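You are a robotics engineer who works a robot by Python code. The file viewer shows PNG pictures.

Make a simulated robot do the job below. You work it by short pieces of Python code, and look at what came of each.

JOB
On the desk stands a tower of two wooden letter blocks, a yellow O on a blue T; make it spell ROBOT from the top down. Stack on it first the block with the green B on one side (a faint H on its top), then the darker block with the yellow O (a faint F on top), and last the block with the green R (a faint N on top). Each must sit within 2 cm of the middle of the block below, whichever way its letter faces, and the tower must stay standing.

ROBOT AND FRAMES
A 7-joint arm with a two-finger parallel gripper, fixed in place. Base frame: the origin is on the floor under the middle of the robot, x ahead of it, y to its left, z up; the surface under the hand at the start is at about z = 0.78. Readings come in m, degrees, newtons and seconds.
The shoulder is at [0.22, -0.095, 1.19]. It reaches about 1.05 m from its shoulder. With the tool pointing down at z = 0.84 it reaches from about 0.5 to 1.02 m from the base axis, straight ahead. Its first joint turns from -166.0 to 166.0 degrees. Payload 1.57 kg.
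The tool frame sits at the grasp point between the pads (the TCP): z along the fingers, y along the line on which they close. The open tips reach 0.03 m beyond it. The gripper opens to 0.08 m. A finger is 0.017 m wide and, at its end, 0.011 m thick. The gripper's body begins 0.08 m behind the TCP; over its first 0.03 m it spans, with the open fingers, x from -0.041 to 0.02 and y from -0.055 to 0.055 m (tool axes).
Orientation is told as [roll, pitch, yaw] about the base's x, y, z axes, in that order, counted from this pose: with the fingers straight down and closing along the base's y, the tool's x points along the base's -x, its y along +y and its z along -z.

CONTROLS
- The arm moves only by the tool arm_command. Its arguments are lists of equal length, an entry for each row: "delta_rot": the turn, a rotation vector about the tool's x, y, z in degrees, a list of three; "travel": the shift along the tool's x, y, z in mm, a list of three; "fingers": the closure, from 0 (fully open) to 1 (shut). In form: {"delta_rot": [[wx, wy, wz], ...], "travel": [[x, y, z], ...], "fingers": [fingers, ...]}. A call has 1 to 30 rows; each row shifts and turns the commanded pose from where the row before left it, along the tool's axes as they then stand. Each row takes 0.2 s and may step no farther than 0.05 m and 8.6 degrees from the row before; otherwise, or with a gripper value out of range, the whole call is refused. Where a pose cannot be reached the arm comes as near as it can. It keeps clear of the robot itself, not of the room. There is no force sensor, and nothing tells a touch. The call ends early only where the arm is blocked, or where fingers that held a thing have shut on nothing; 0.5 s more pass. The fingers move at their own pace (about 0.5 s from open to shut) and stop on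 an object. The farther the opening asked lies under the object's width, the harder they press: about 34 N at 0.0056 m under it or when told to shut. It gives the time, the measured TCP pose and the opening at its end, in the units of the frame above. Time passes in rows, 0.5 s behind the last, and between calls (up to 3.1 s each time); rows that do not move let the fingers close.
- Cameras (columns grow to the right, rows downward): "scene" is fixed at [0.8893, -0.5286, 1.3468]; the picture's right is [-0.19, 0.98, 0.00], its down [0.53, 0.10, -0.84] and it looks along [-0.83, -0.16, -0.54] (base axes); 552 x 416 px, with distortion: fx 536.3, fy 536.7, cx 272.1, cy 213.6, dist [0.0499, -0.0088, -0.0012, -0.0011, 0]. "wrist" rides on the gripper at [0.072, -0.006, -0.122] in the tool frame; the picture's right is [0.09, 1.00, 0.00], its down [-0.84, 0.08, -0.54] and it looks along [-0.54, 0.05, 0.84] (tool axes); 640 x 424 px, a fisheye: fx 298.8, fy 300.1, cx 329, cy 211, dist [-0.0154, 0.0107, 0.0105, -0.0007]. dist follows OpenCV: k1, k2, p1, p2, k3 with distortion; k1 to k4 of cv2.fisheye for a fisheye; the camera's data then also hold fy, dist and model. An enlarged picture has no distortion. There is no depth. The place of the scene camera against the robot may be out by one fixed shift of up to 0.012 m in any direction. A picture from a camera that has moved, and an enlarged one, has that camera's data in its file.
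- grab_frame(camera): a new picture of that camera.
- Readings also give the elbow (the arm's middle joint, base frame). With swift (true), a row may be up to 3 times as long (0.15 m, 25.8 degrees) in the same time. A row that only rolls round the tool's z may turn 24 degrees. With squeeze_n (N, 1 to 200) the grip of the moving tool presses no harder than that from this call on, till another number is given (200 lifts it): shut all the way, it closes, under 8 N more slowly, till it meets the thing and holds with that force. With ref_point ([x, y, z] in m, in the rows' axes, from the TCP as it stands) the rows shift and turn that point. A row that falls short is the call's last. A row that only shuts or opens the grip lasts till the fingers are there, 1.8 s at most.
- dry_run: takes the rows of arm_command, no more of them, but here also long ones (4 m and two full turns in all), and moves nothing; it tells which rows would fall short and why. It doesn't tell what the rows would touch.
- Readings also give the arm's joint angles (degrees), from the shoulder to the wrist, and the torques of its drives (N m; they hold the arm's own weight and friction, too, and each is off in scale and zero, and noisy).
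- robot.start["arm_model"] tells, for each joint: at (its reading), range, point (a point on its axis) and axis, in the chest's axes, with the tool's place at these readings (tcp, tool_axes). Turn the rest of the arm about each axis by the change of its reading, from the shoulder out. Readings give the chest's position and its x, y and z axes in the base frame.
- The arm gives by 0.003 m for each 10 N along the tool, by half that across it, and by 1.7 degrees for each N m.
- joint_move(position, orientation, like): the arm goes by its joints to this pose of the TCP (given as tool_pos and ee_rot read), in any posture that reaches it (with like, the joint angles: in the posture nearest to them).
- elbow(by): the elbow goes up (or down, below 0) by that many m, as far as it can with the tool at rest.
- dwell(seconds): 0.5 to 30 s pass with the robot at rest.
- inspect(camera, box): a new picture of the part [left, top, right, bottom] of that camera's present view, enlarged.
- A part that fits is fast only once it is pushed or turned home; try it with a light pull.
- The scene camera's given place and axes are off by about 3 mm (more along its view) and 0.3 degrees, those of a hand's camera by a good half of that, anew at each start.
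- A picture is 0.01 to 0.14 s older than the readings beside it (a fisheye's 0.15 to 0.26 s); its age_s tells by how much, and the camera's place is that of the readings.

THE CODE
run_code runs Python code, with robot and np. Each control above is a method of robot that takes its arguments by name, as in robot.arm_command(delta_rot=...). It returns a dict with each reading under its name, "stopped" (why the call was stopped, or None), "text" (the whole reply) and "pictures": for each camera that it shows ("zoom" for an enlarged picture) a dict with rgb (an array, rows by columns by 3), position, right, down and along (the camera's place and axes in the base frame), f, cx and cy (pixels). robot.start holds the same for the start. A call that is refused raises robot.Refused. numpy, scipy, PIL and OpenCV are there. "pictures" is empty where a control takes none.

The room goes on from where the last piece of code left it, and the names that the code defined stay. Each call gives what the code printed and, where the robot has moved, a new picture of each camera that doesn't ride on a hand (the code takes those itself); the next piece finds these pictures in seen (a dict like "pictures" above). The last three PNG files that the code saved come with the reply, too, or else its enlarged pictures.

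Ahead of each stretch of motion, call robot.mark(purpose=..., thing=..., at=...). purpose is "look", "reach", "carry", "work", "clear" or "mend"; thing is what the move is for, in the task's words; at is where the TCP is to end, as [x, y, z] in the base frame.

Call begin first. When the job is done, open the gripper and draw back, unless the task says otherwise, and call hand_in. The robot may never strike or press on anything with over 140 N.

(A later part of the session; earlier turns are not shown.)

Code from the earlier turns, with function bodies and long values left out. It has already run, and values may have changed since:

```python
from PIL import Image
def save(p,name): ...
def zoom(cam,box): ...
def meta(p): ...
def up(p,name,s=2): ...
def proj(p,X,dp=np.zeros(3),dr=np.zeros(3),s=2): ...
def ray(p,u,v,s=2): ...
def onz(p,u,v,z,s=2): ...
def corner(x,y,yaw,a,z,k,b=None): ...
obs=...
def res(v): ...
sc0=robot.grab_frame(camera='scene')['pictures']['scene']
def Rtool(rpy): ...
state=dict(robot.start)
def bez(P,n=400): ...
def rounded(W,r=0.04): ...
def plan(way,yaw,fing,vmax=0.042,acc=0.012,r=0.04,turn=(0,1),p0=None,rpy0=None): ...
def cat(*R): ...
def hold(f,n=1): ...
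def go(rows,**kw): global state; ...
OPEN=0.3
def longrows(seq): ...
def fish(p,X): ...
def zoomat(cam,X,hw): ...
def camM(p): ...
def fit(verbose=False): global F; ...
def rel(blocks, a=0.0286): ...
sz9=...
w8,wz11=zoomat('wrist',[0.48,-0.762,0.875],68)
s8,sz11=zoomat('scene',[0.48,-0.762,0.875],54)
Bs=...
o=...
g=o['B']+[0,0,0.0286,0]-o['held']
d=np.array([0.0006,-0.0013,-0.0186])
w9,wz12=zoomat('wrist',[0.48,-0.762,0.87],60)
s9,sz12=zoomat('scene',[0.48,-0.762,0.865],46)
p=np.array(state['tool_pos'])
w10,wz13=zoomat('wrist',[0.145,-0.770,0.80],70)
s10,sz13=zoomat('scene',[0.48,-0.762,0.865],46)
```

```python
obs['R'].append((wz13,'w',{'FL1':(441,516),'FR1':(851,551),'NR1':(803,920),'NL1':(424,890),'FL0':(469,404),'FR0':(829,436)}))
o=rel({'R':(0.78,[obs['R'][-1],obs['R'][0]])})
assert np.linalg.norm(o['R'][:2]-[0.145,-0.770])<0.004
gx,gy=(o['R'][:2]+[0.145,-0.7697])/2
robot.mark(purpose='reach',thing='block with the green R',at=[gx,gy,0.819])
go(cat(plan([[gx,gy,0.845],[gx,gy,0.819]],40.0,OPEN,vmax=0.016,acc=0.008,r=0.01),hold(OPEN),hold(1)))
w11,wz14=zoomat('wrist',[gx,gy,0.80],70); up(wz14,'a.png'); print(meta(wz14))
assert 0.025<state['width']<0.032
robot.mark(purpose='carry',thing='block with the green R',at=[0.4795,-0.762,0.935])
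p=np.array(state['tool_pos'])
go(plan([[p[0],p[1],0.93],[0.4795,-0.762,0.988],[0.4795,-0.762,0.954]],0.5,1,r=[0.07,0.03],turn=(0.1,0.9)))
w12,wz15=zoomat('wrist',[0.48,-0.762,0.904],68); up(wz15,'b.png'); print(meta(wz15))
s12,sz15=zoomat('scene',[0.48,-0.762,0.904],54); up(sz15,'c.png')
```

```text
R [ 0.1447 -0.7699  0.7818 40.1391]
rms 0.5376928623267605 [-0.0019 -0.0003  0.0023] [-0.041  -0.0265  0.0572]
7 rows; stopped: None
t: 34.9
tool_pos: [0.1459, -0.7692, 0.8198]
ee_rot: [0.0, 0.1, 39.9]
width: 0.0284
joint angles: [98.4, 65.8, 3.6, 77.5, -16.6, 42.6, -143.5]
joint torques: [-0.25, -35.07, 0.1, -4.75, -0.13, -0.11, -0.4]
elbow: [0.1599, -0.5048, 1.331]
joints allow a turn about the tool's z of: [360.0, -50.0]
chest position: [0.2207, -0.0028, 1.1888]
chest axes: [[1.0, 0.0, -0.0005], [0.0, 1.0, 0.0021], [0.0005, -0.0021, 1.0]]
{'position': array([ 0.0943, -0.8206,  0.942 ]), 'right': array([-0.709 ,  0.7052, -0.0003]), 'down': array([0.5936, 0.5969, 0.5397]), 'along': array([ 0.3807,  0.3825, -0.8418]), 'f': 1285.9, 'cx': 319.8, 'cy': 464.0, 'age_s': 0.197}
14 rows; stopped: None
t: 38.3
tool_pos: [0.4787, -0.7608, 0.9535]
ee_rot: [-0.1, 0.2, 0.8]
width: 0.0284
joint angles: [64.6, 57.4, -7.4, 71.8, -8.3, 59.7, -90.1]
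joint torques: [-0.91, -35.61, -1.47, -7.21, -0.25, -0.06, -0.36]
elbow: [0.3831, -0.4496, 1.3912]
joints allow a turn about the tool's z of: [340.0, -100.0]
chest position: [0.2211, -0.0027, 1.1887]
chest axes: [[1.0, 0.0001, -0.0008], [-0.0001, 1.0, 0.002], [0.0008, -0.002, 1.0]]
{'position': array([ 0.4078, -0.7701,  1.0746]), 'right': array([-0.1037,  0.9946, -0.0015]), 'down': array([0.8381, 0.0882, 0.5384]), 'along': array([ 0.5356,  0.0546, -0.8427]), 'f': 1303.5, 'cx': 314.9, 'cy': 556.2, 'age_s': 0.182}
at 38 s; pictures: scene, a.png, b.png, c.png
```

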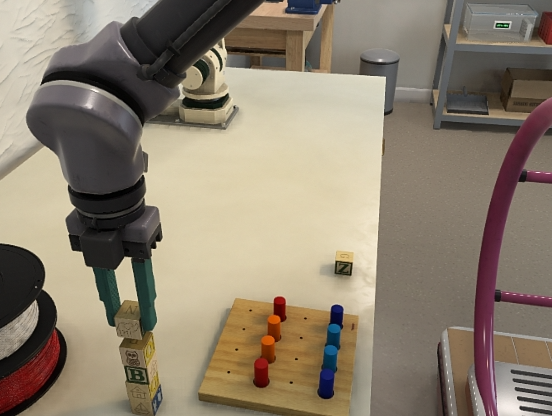

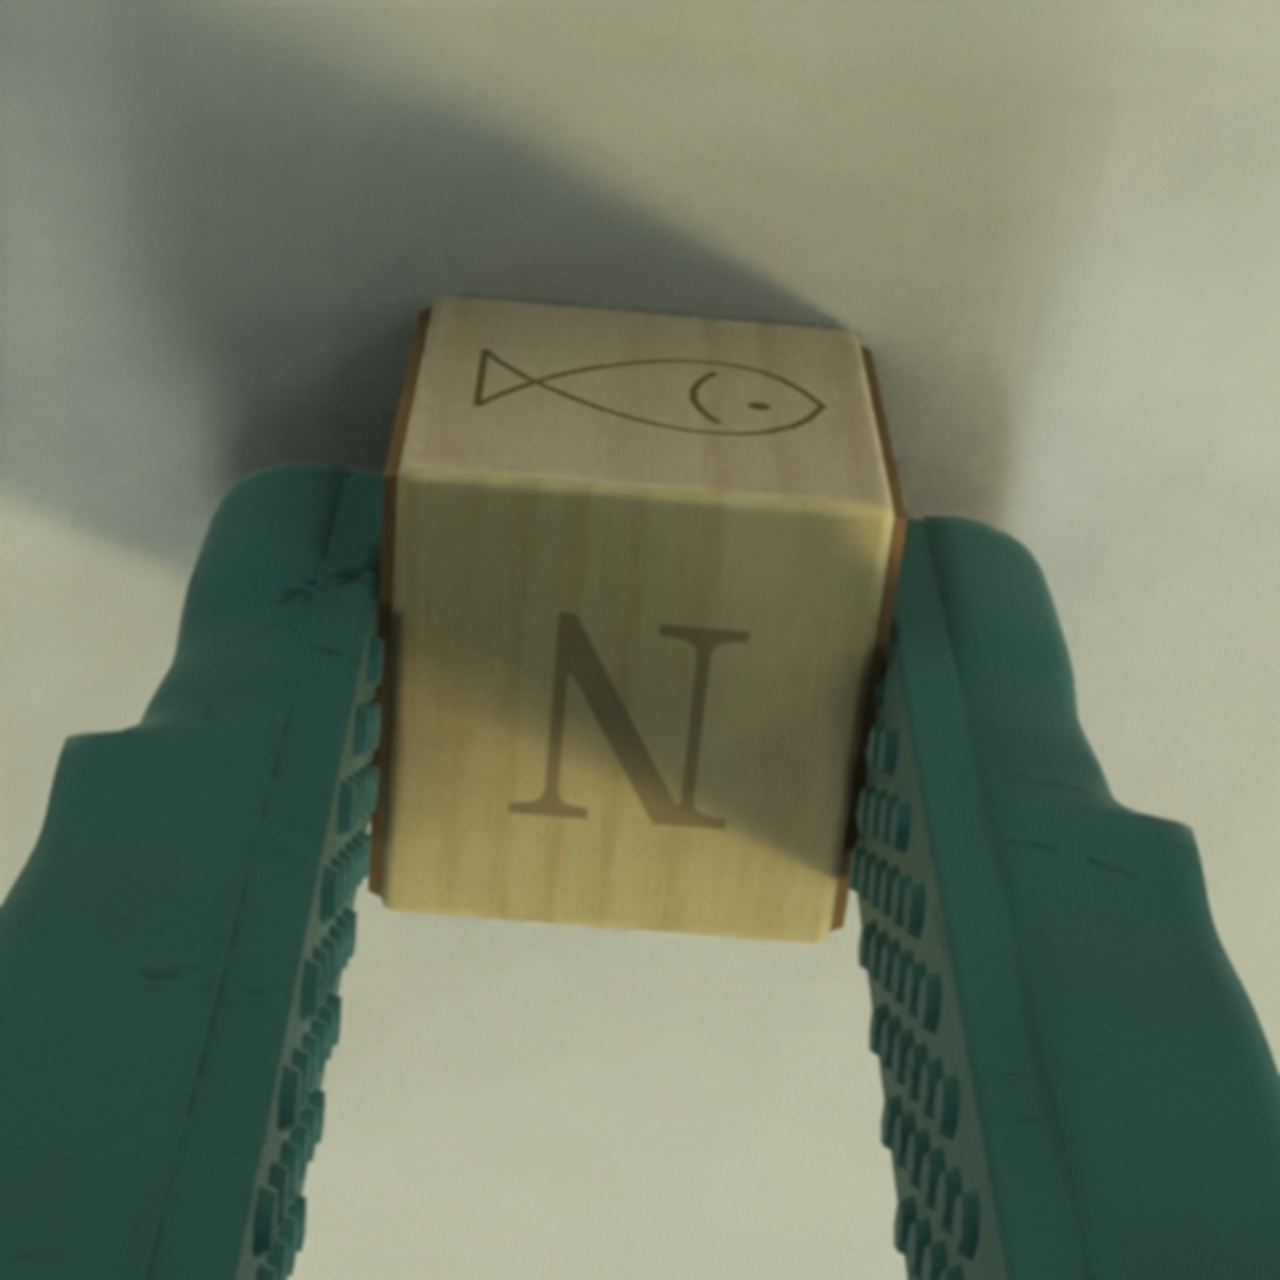

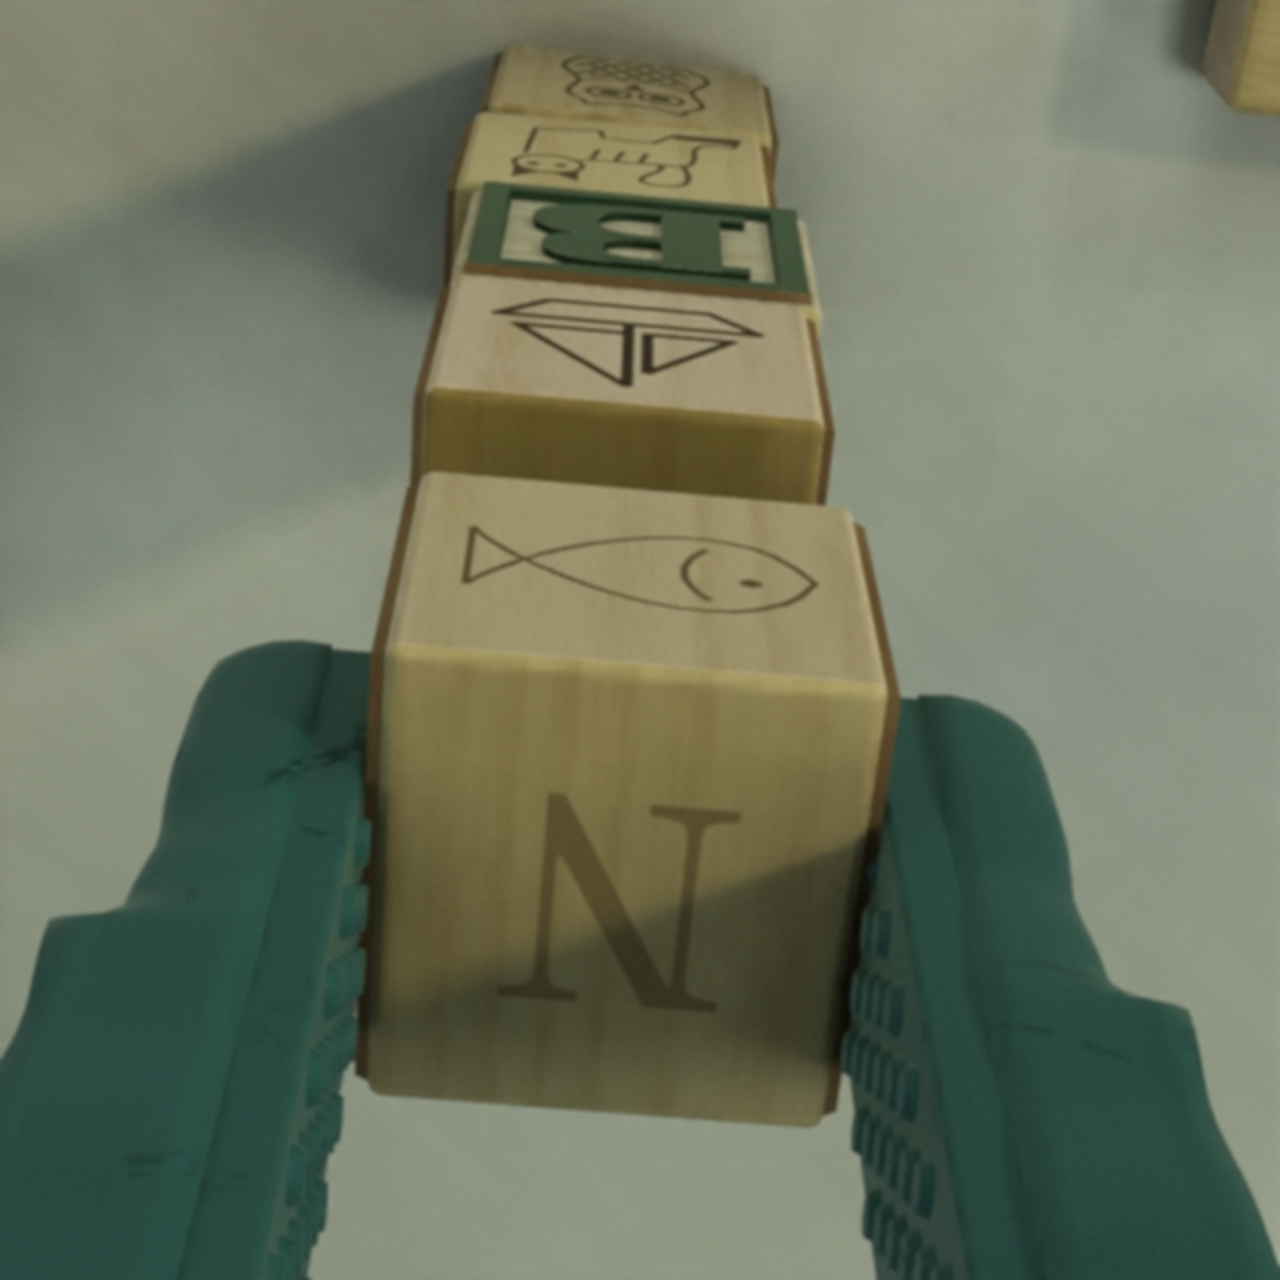

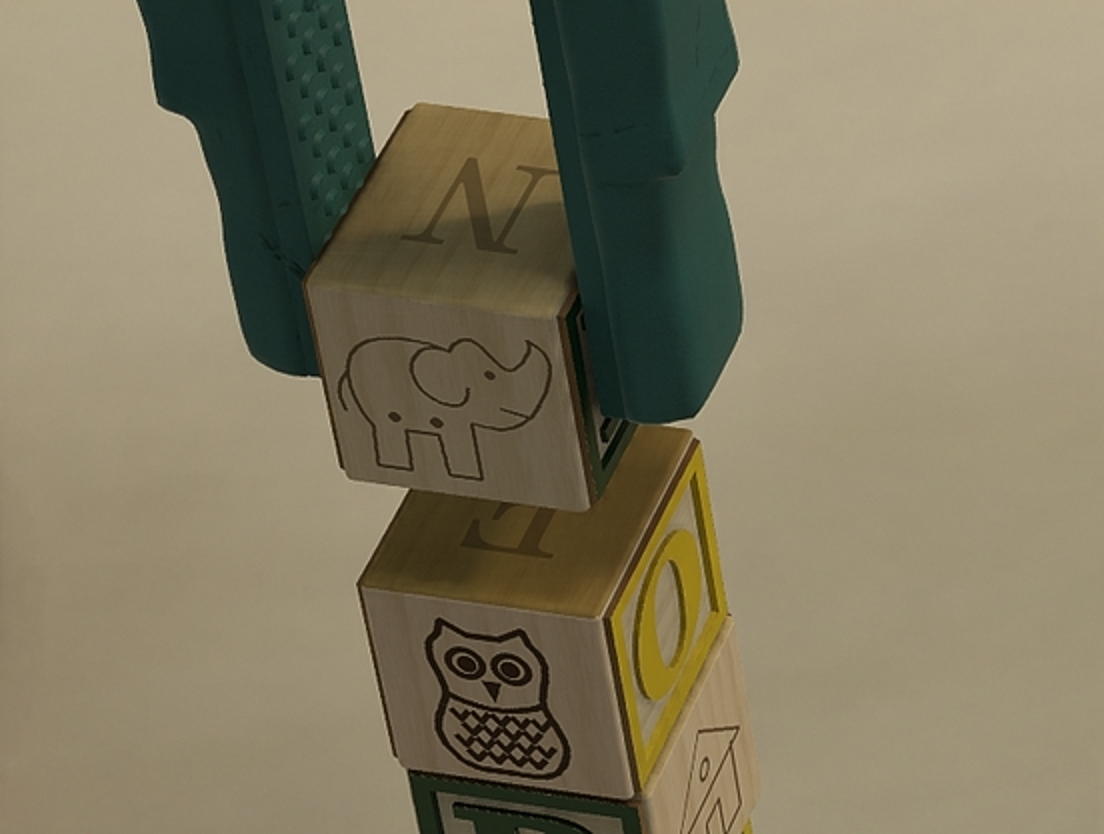

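```python
Os=[(sz13,'s',{'FL1':(395,96),'FR1':(676,133),'NR1':(568,355),'NL1':(273,316),'NL0':(315,527),'NR0':(603,569),'FR0':(711,345)})]
o=rel({'held':(0.915,[(wz15,'w',{'FL1':(372,643),'FR1':(901,685),'NR1':(834,1128),'NL1':(353,1091),'FL0':(410,470),'FR0':(863,509)}),(sz15,'s',{'FL1':(409,101),'NL1':(302,281),'NR1':(562,318),'NL0':(339,479),'NR0':(592,514)})]),
 'O':(0.867,Os+[(wz15,'w',{'FL1':(416,388),'FR1':(834,421),'FL0':(447,272),'FR0':(812,305)}),(sz15,'s',{'NL1':(356,585),'NR1':(606,620),'FR1':(698,431),'NL0':(392,767),'NR0':(637,801)})])})
g=o['O']+[0,0,0.0286,0]-o['held']; print('needed shift',g)
assert np.abs(g[:2]).max()<0.003 and -0.0205<g[2]<-0.0165
p=np.array(state['tool_pos']); d=g[:3]+[0,0,-0.0004]
robot.mark(purpose='carry',thing='block with the green R',at=(p+d).round(4).tolist())
go(plan([p+[d[0],d[1],-0.010],p+d],0.6,1,r=0.005,vmax=0.006,acc=0.003,rpy0=[0,0,0.7]))
w13,wz16=zoomat('wrist',[0.48,-0.762,0.898],64); up(wz16,'b.png'); print(meta(wz16))
s13,sz16=zoomat('scene',[0.48,-0.762,0.89],50); up(sz16,'c.png')
```

```text
held [ 0.4784 -0.7622  0.9151  0.7899]
O [ 0.4784 -0.763   0.8702  0.8643]
rms 0.6548188344276736 [-0.0056 -0.0019 -0.0004] [-0.0243 -0.1559  0.0086]
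needed shift [-0.     -0.0008 -0.0163  0.0744]
Traceback (most recent call last):
  File "code19", line 6, in <module>
    assert np.abs(g[:2]).max()<0.003 and -0.0205<g[2]<-0.0165
           ^^^^^^^^^^^^^^^^^^^^^^^^^^^^^^^^^^^^^^^^^^^^^^^^^^
AssertionError
at 38 s; pictures: none, as the robot has not moved
```

```python
p=np.array(state['tool_pos']); d=np.array([0.0002,-0.0007,-0.0172])
robot.mark(purpose='carry',thing='block with the green R',at=(p+d).round(4).tolist())
go(plan([p+[d[0],d[1],-0.009],p+d],0.7,1,r=0.005,vmax=0.006,acc=0.003,rpy0=[0,0,0.7]))
w13,wz16=zoomat('wrist',[0.48,-0.762,0.898],64); up(wz16,'b.png'); print(meta(wz16))
s13,sz16=zoomat('scene',[0.48,-0.762,0.89],50); up(sz16,'c.png')
```

```text
5 rows; stopped: None
t: 39.4
tool_pos: [0.4793, -0.7606, 0.9376]
ee_rot: [-0.1, 0.2, 0.8]
width: 0.0284
joint angles: [64.8, 58.8, -7.1, 71.5, -7.9, 58.4, -89.8]
joint torques: [-0.26, -32.51, -1.45, -5.9, -0.17, -0.08, -0.37]
elbow: [0.3824, -0.4524, 1.3817]
joints allow a turn about the tool's z of: [320.0, -100.0]
chest position: [0.221, -0.0025, 1.1888]
chest axes: [[1.0, 0.0, -0.0008], [0.0, 1.0, 0.0019], [0.0008, -0.0019, 1.0]]
{'position': array([ 0.4076, -0.7707,  1.0584]), 'right': array([-0.1035,  0.9947, -0.0011]), 'down': array([0.8366, 0.0877, 0.5408]), 'along': array([ 0.5381,  0.0551, -0.8412]), 'f': 1403.1, 'cx': 309.5, 'cy': 541.4, 'age_s': 0.182}
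at 39 s; pictures: scene, b.png, c.png
```

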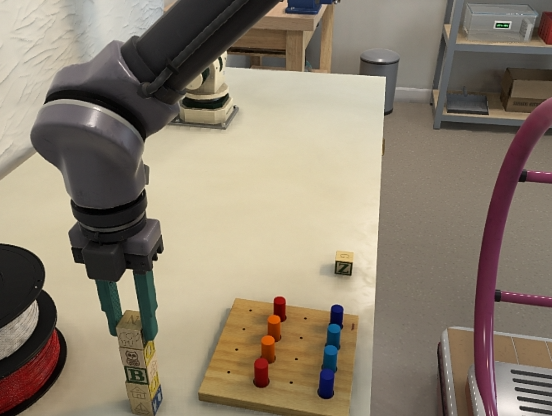

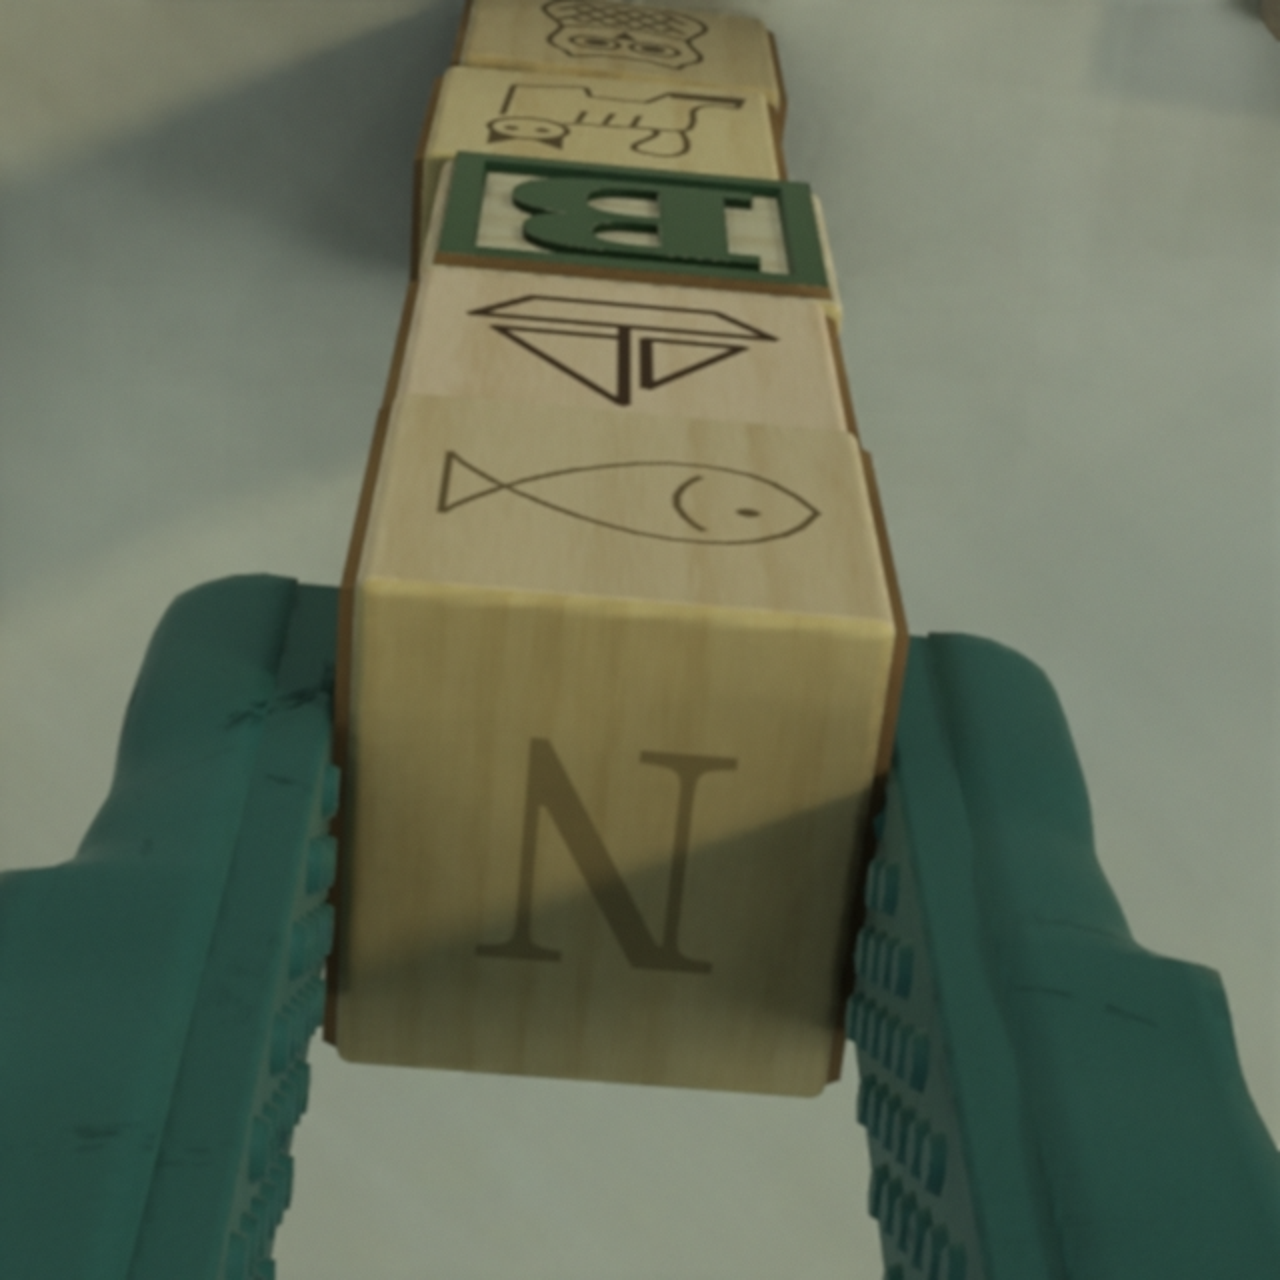

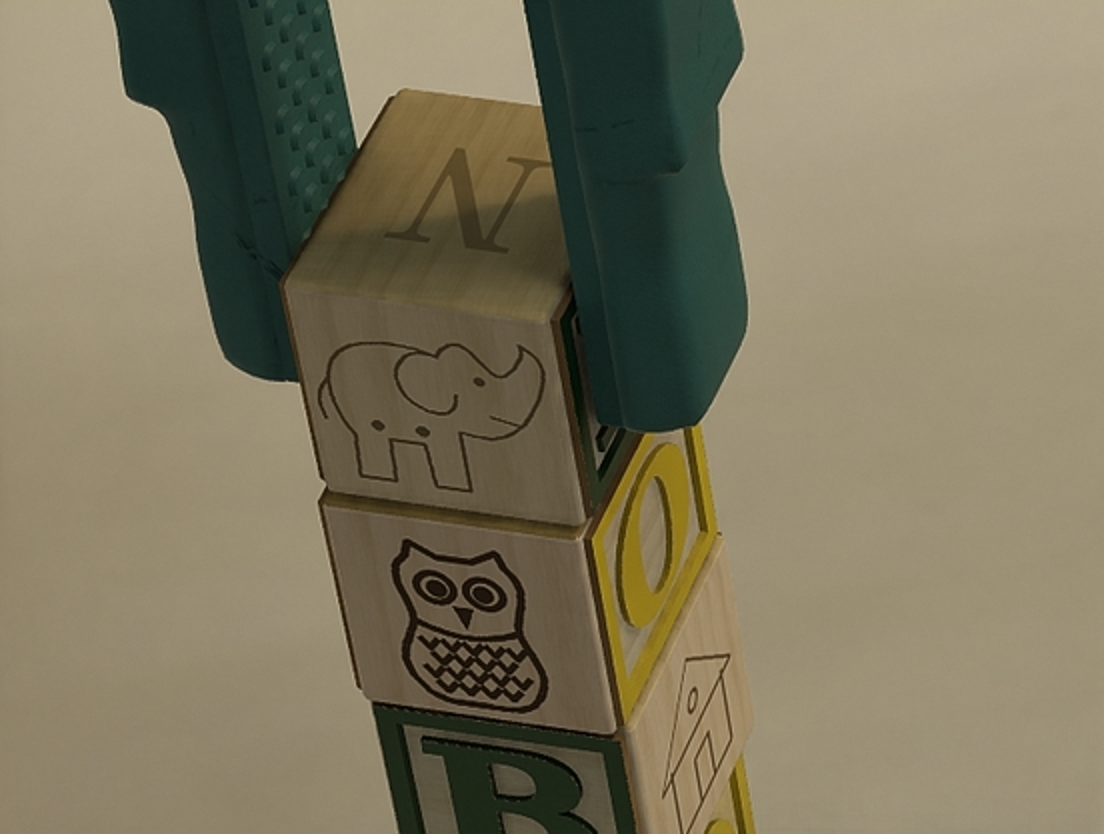

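```python
p=np.array(state['tool_pos'])
robot.mark(purpose='clear',thing='block with the green R',at=[0.46,-0.74,1.05])
go(hold(OPEN))
go(plan([[p[0],p[1],1.01],[0.46,-0.74,1.05]],None,0,r=0.03,vmax=0.03,acc=0.01,p0=p))
w14,wz17=zoomat('wrist',[0.48,-0.762,0.88],60); up(wz17,'b.png')
s14,sz17=zoomat('scene',[0.48,-0.762,0.86],80); up(sz17,'c.png')
a=sc0['rgb'].astype(float); b=s14['rgb'].astype(float)
Image.fromarray(np.hstack([((a+b)/2).astype('uint8'),np.clip(np.abs(a-b)*2,0,255).astype('uint8')])).save('a.png')
```

```text
1 rows; stopped: None
t: 40.1
tool_pos: [0.4779, -0.7618, 0.9352]
ee_rot: [0.0, 0.2, 0.8]
width: 0.0553
joint angles: [64.9, 59.1, -7.1, 71.3, -7.9, 58.4, -89.8]
joint torques: [-1.02, -36.1, -1.8, -6.55, -0.17, -0.12, -0.39]
elbow: [0.3811, -0.4532, 1.3798]
joints allow a turn about the tool's z of: [320.0, -100.0]
chest position: [0.2211, -0.0028, 1.1887]
chest axes: [[1.0, 0.0, -0.0008], [0.0, 1.0, 0.0021], [0.0008, -0.0021, 1.0]]
7 rows; stopped: None
t: 41.8
tool_pos: [0.461, -0.7409, 1.0476]
ee_rot: [0.0, 0.2, 0.8]
width: 0.0793
joint angles: [65.0, 47.2, -7.9, 77.1, -11.2, 65.8, -92.7]
joint torques: [-1.34, -32.04, -1.99, -7.02, -0.3, 0.04, -0.33]
elbow: [0.3596, -0.4119, 1.4558]
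joints allow a turn about the tool's z of: [350.0, -100.0]
chest position: [0.221, -0.0025, 1.1888]
chest axes: [[1.0, 0.0, -0.0008], [0.0, 1.0, 0.0019], [0.0008, -0.0019, 1.0]]
at 42 s; pictures: scene, b.png, c.png, a.png
```

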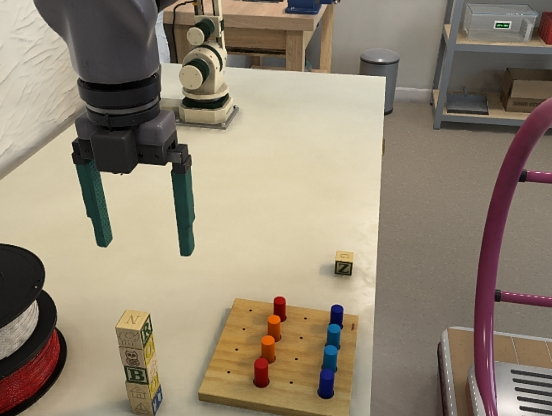

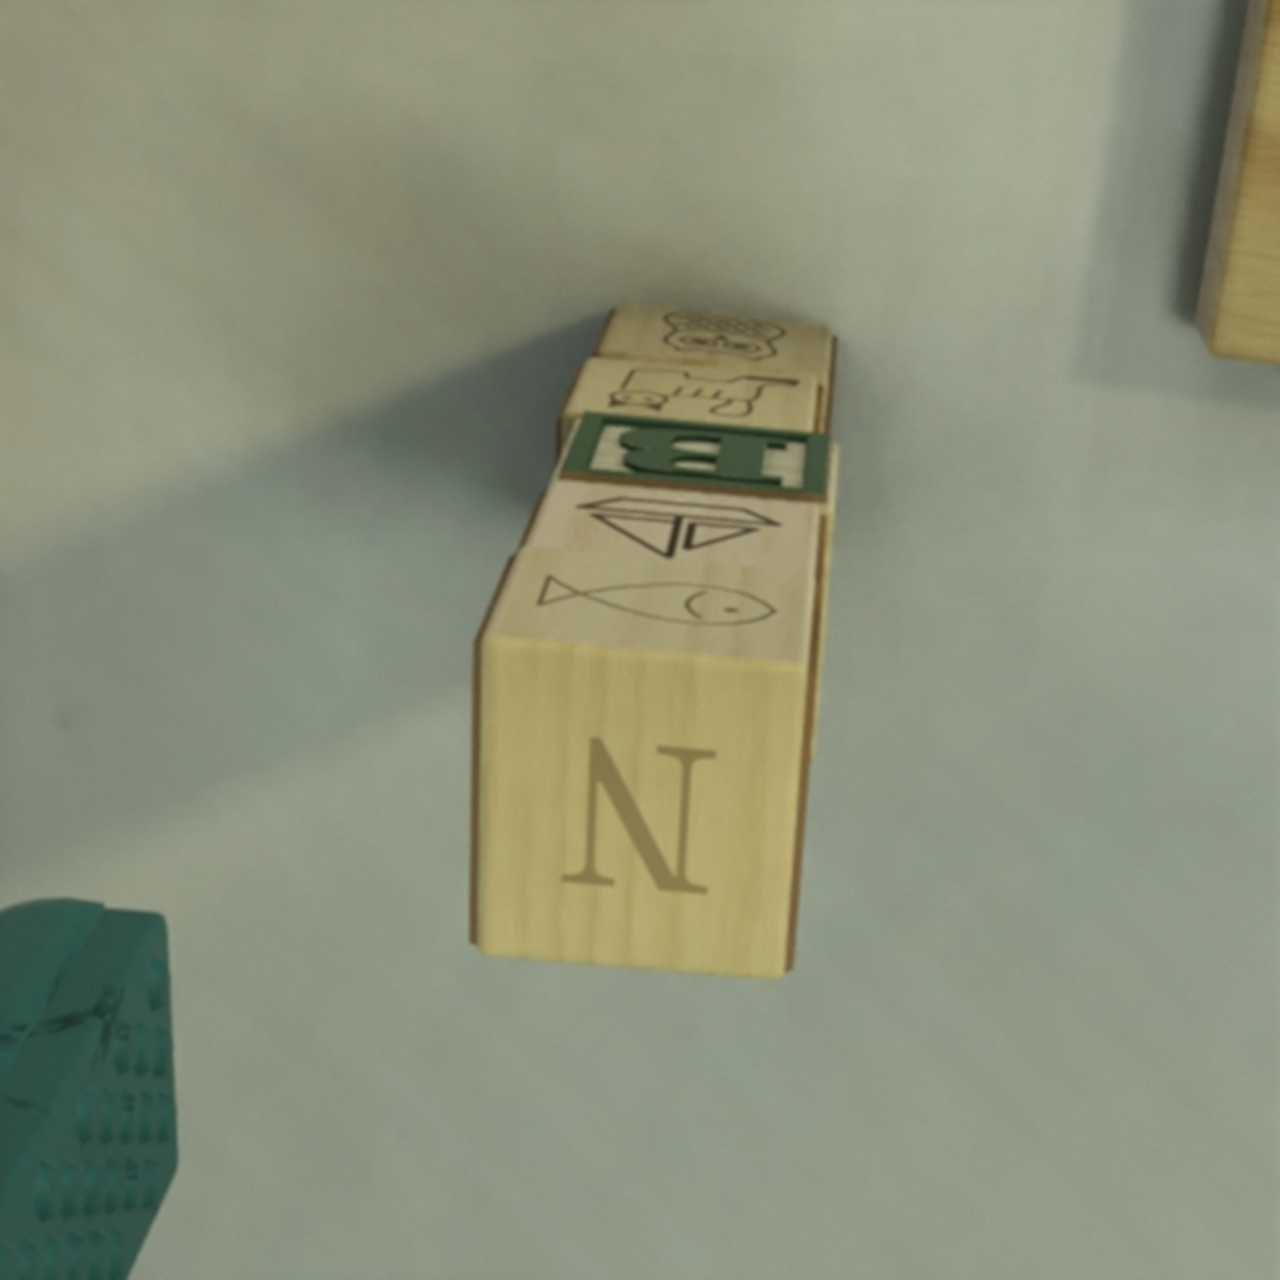

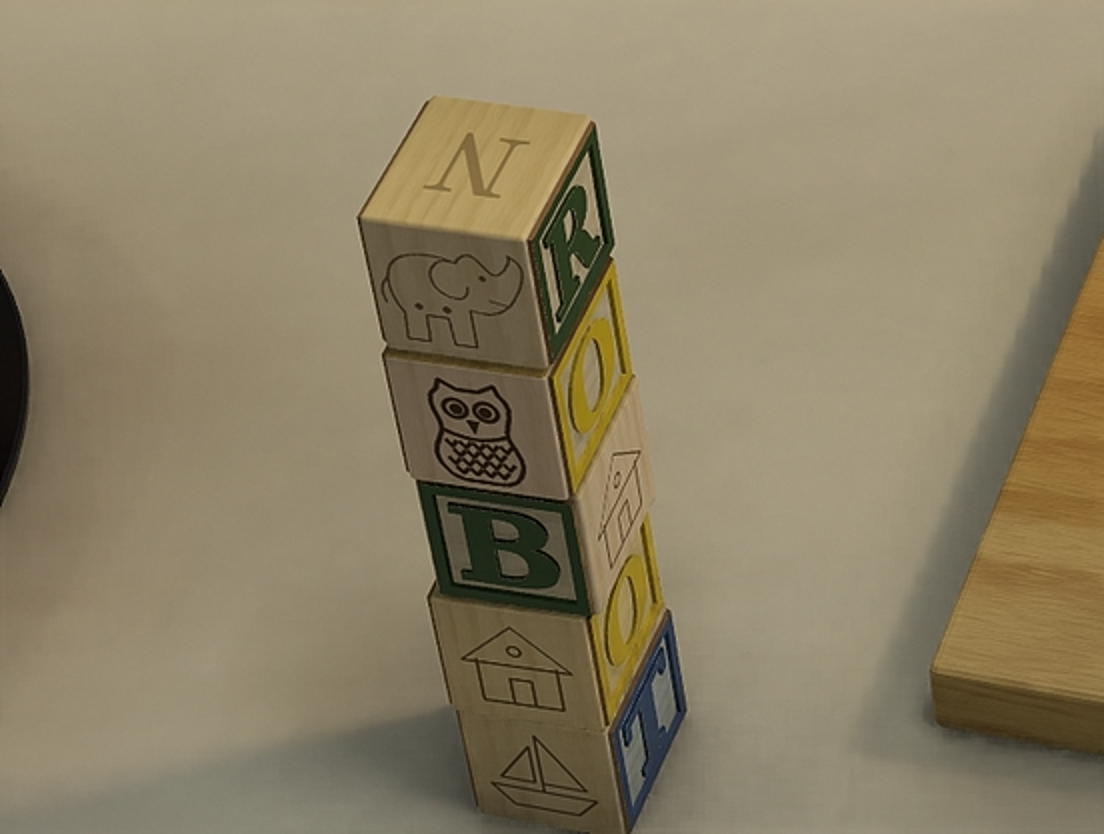

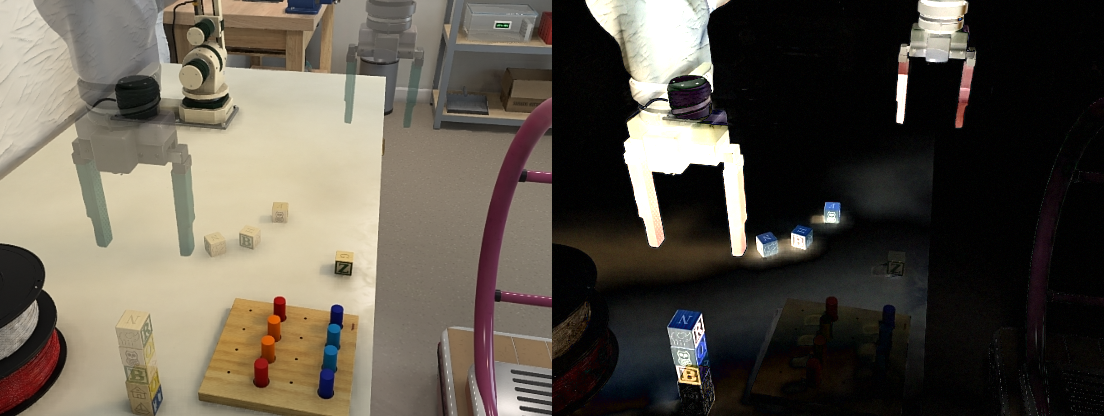

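Request:
hand_in()

```text
Handed in.
```

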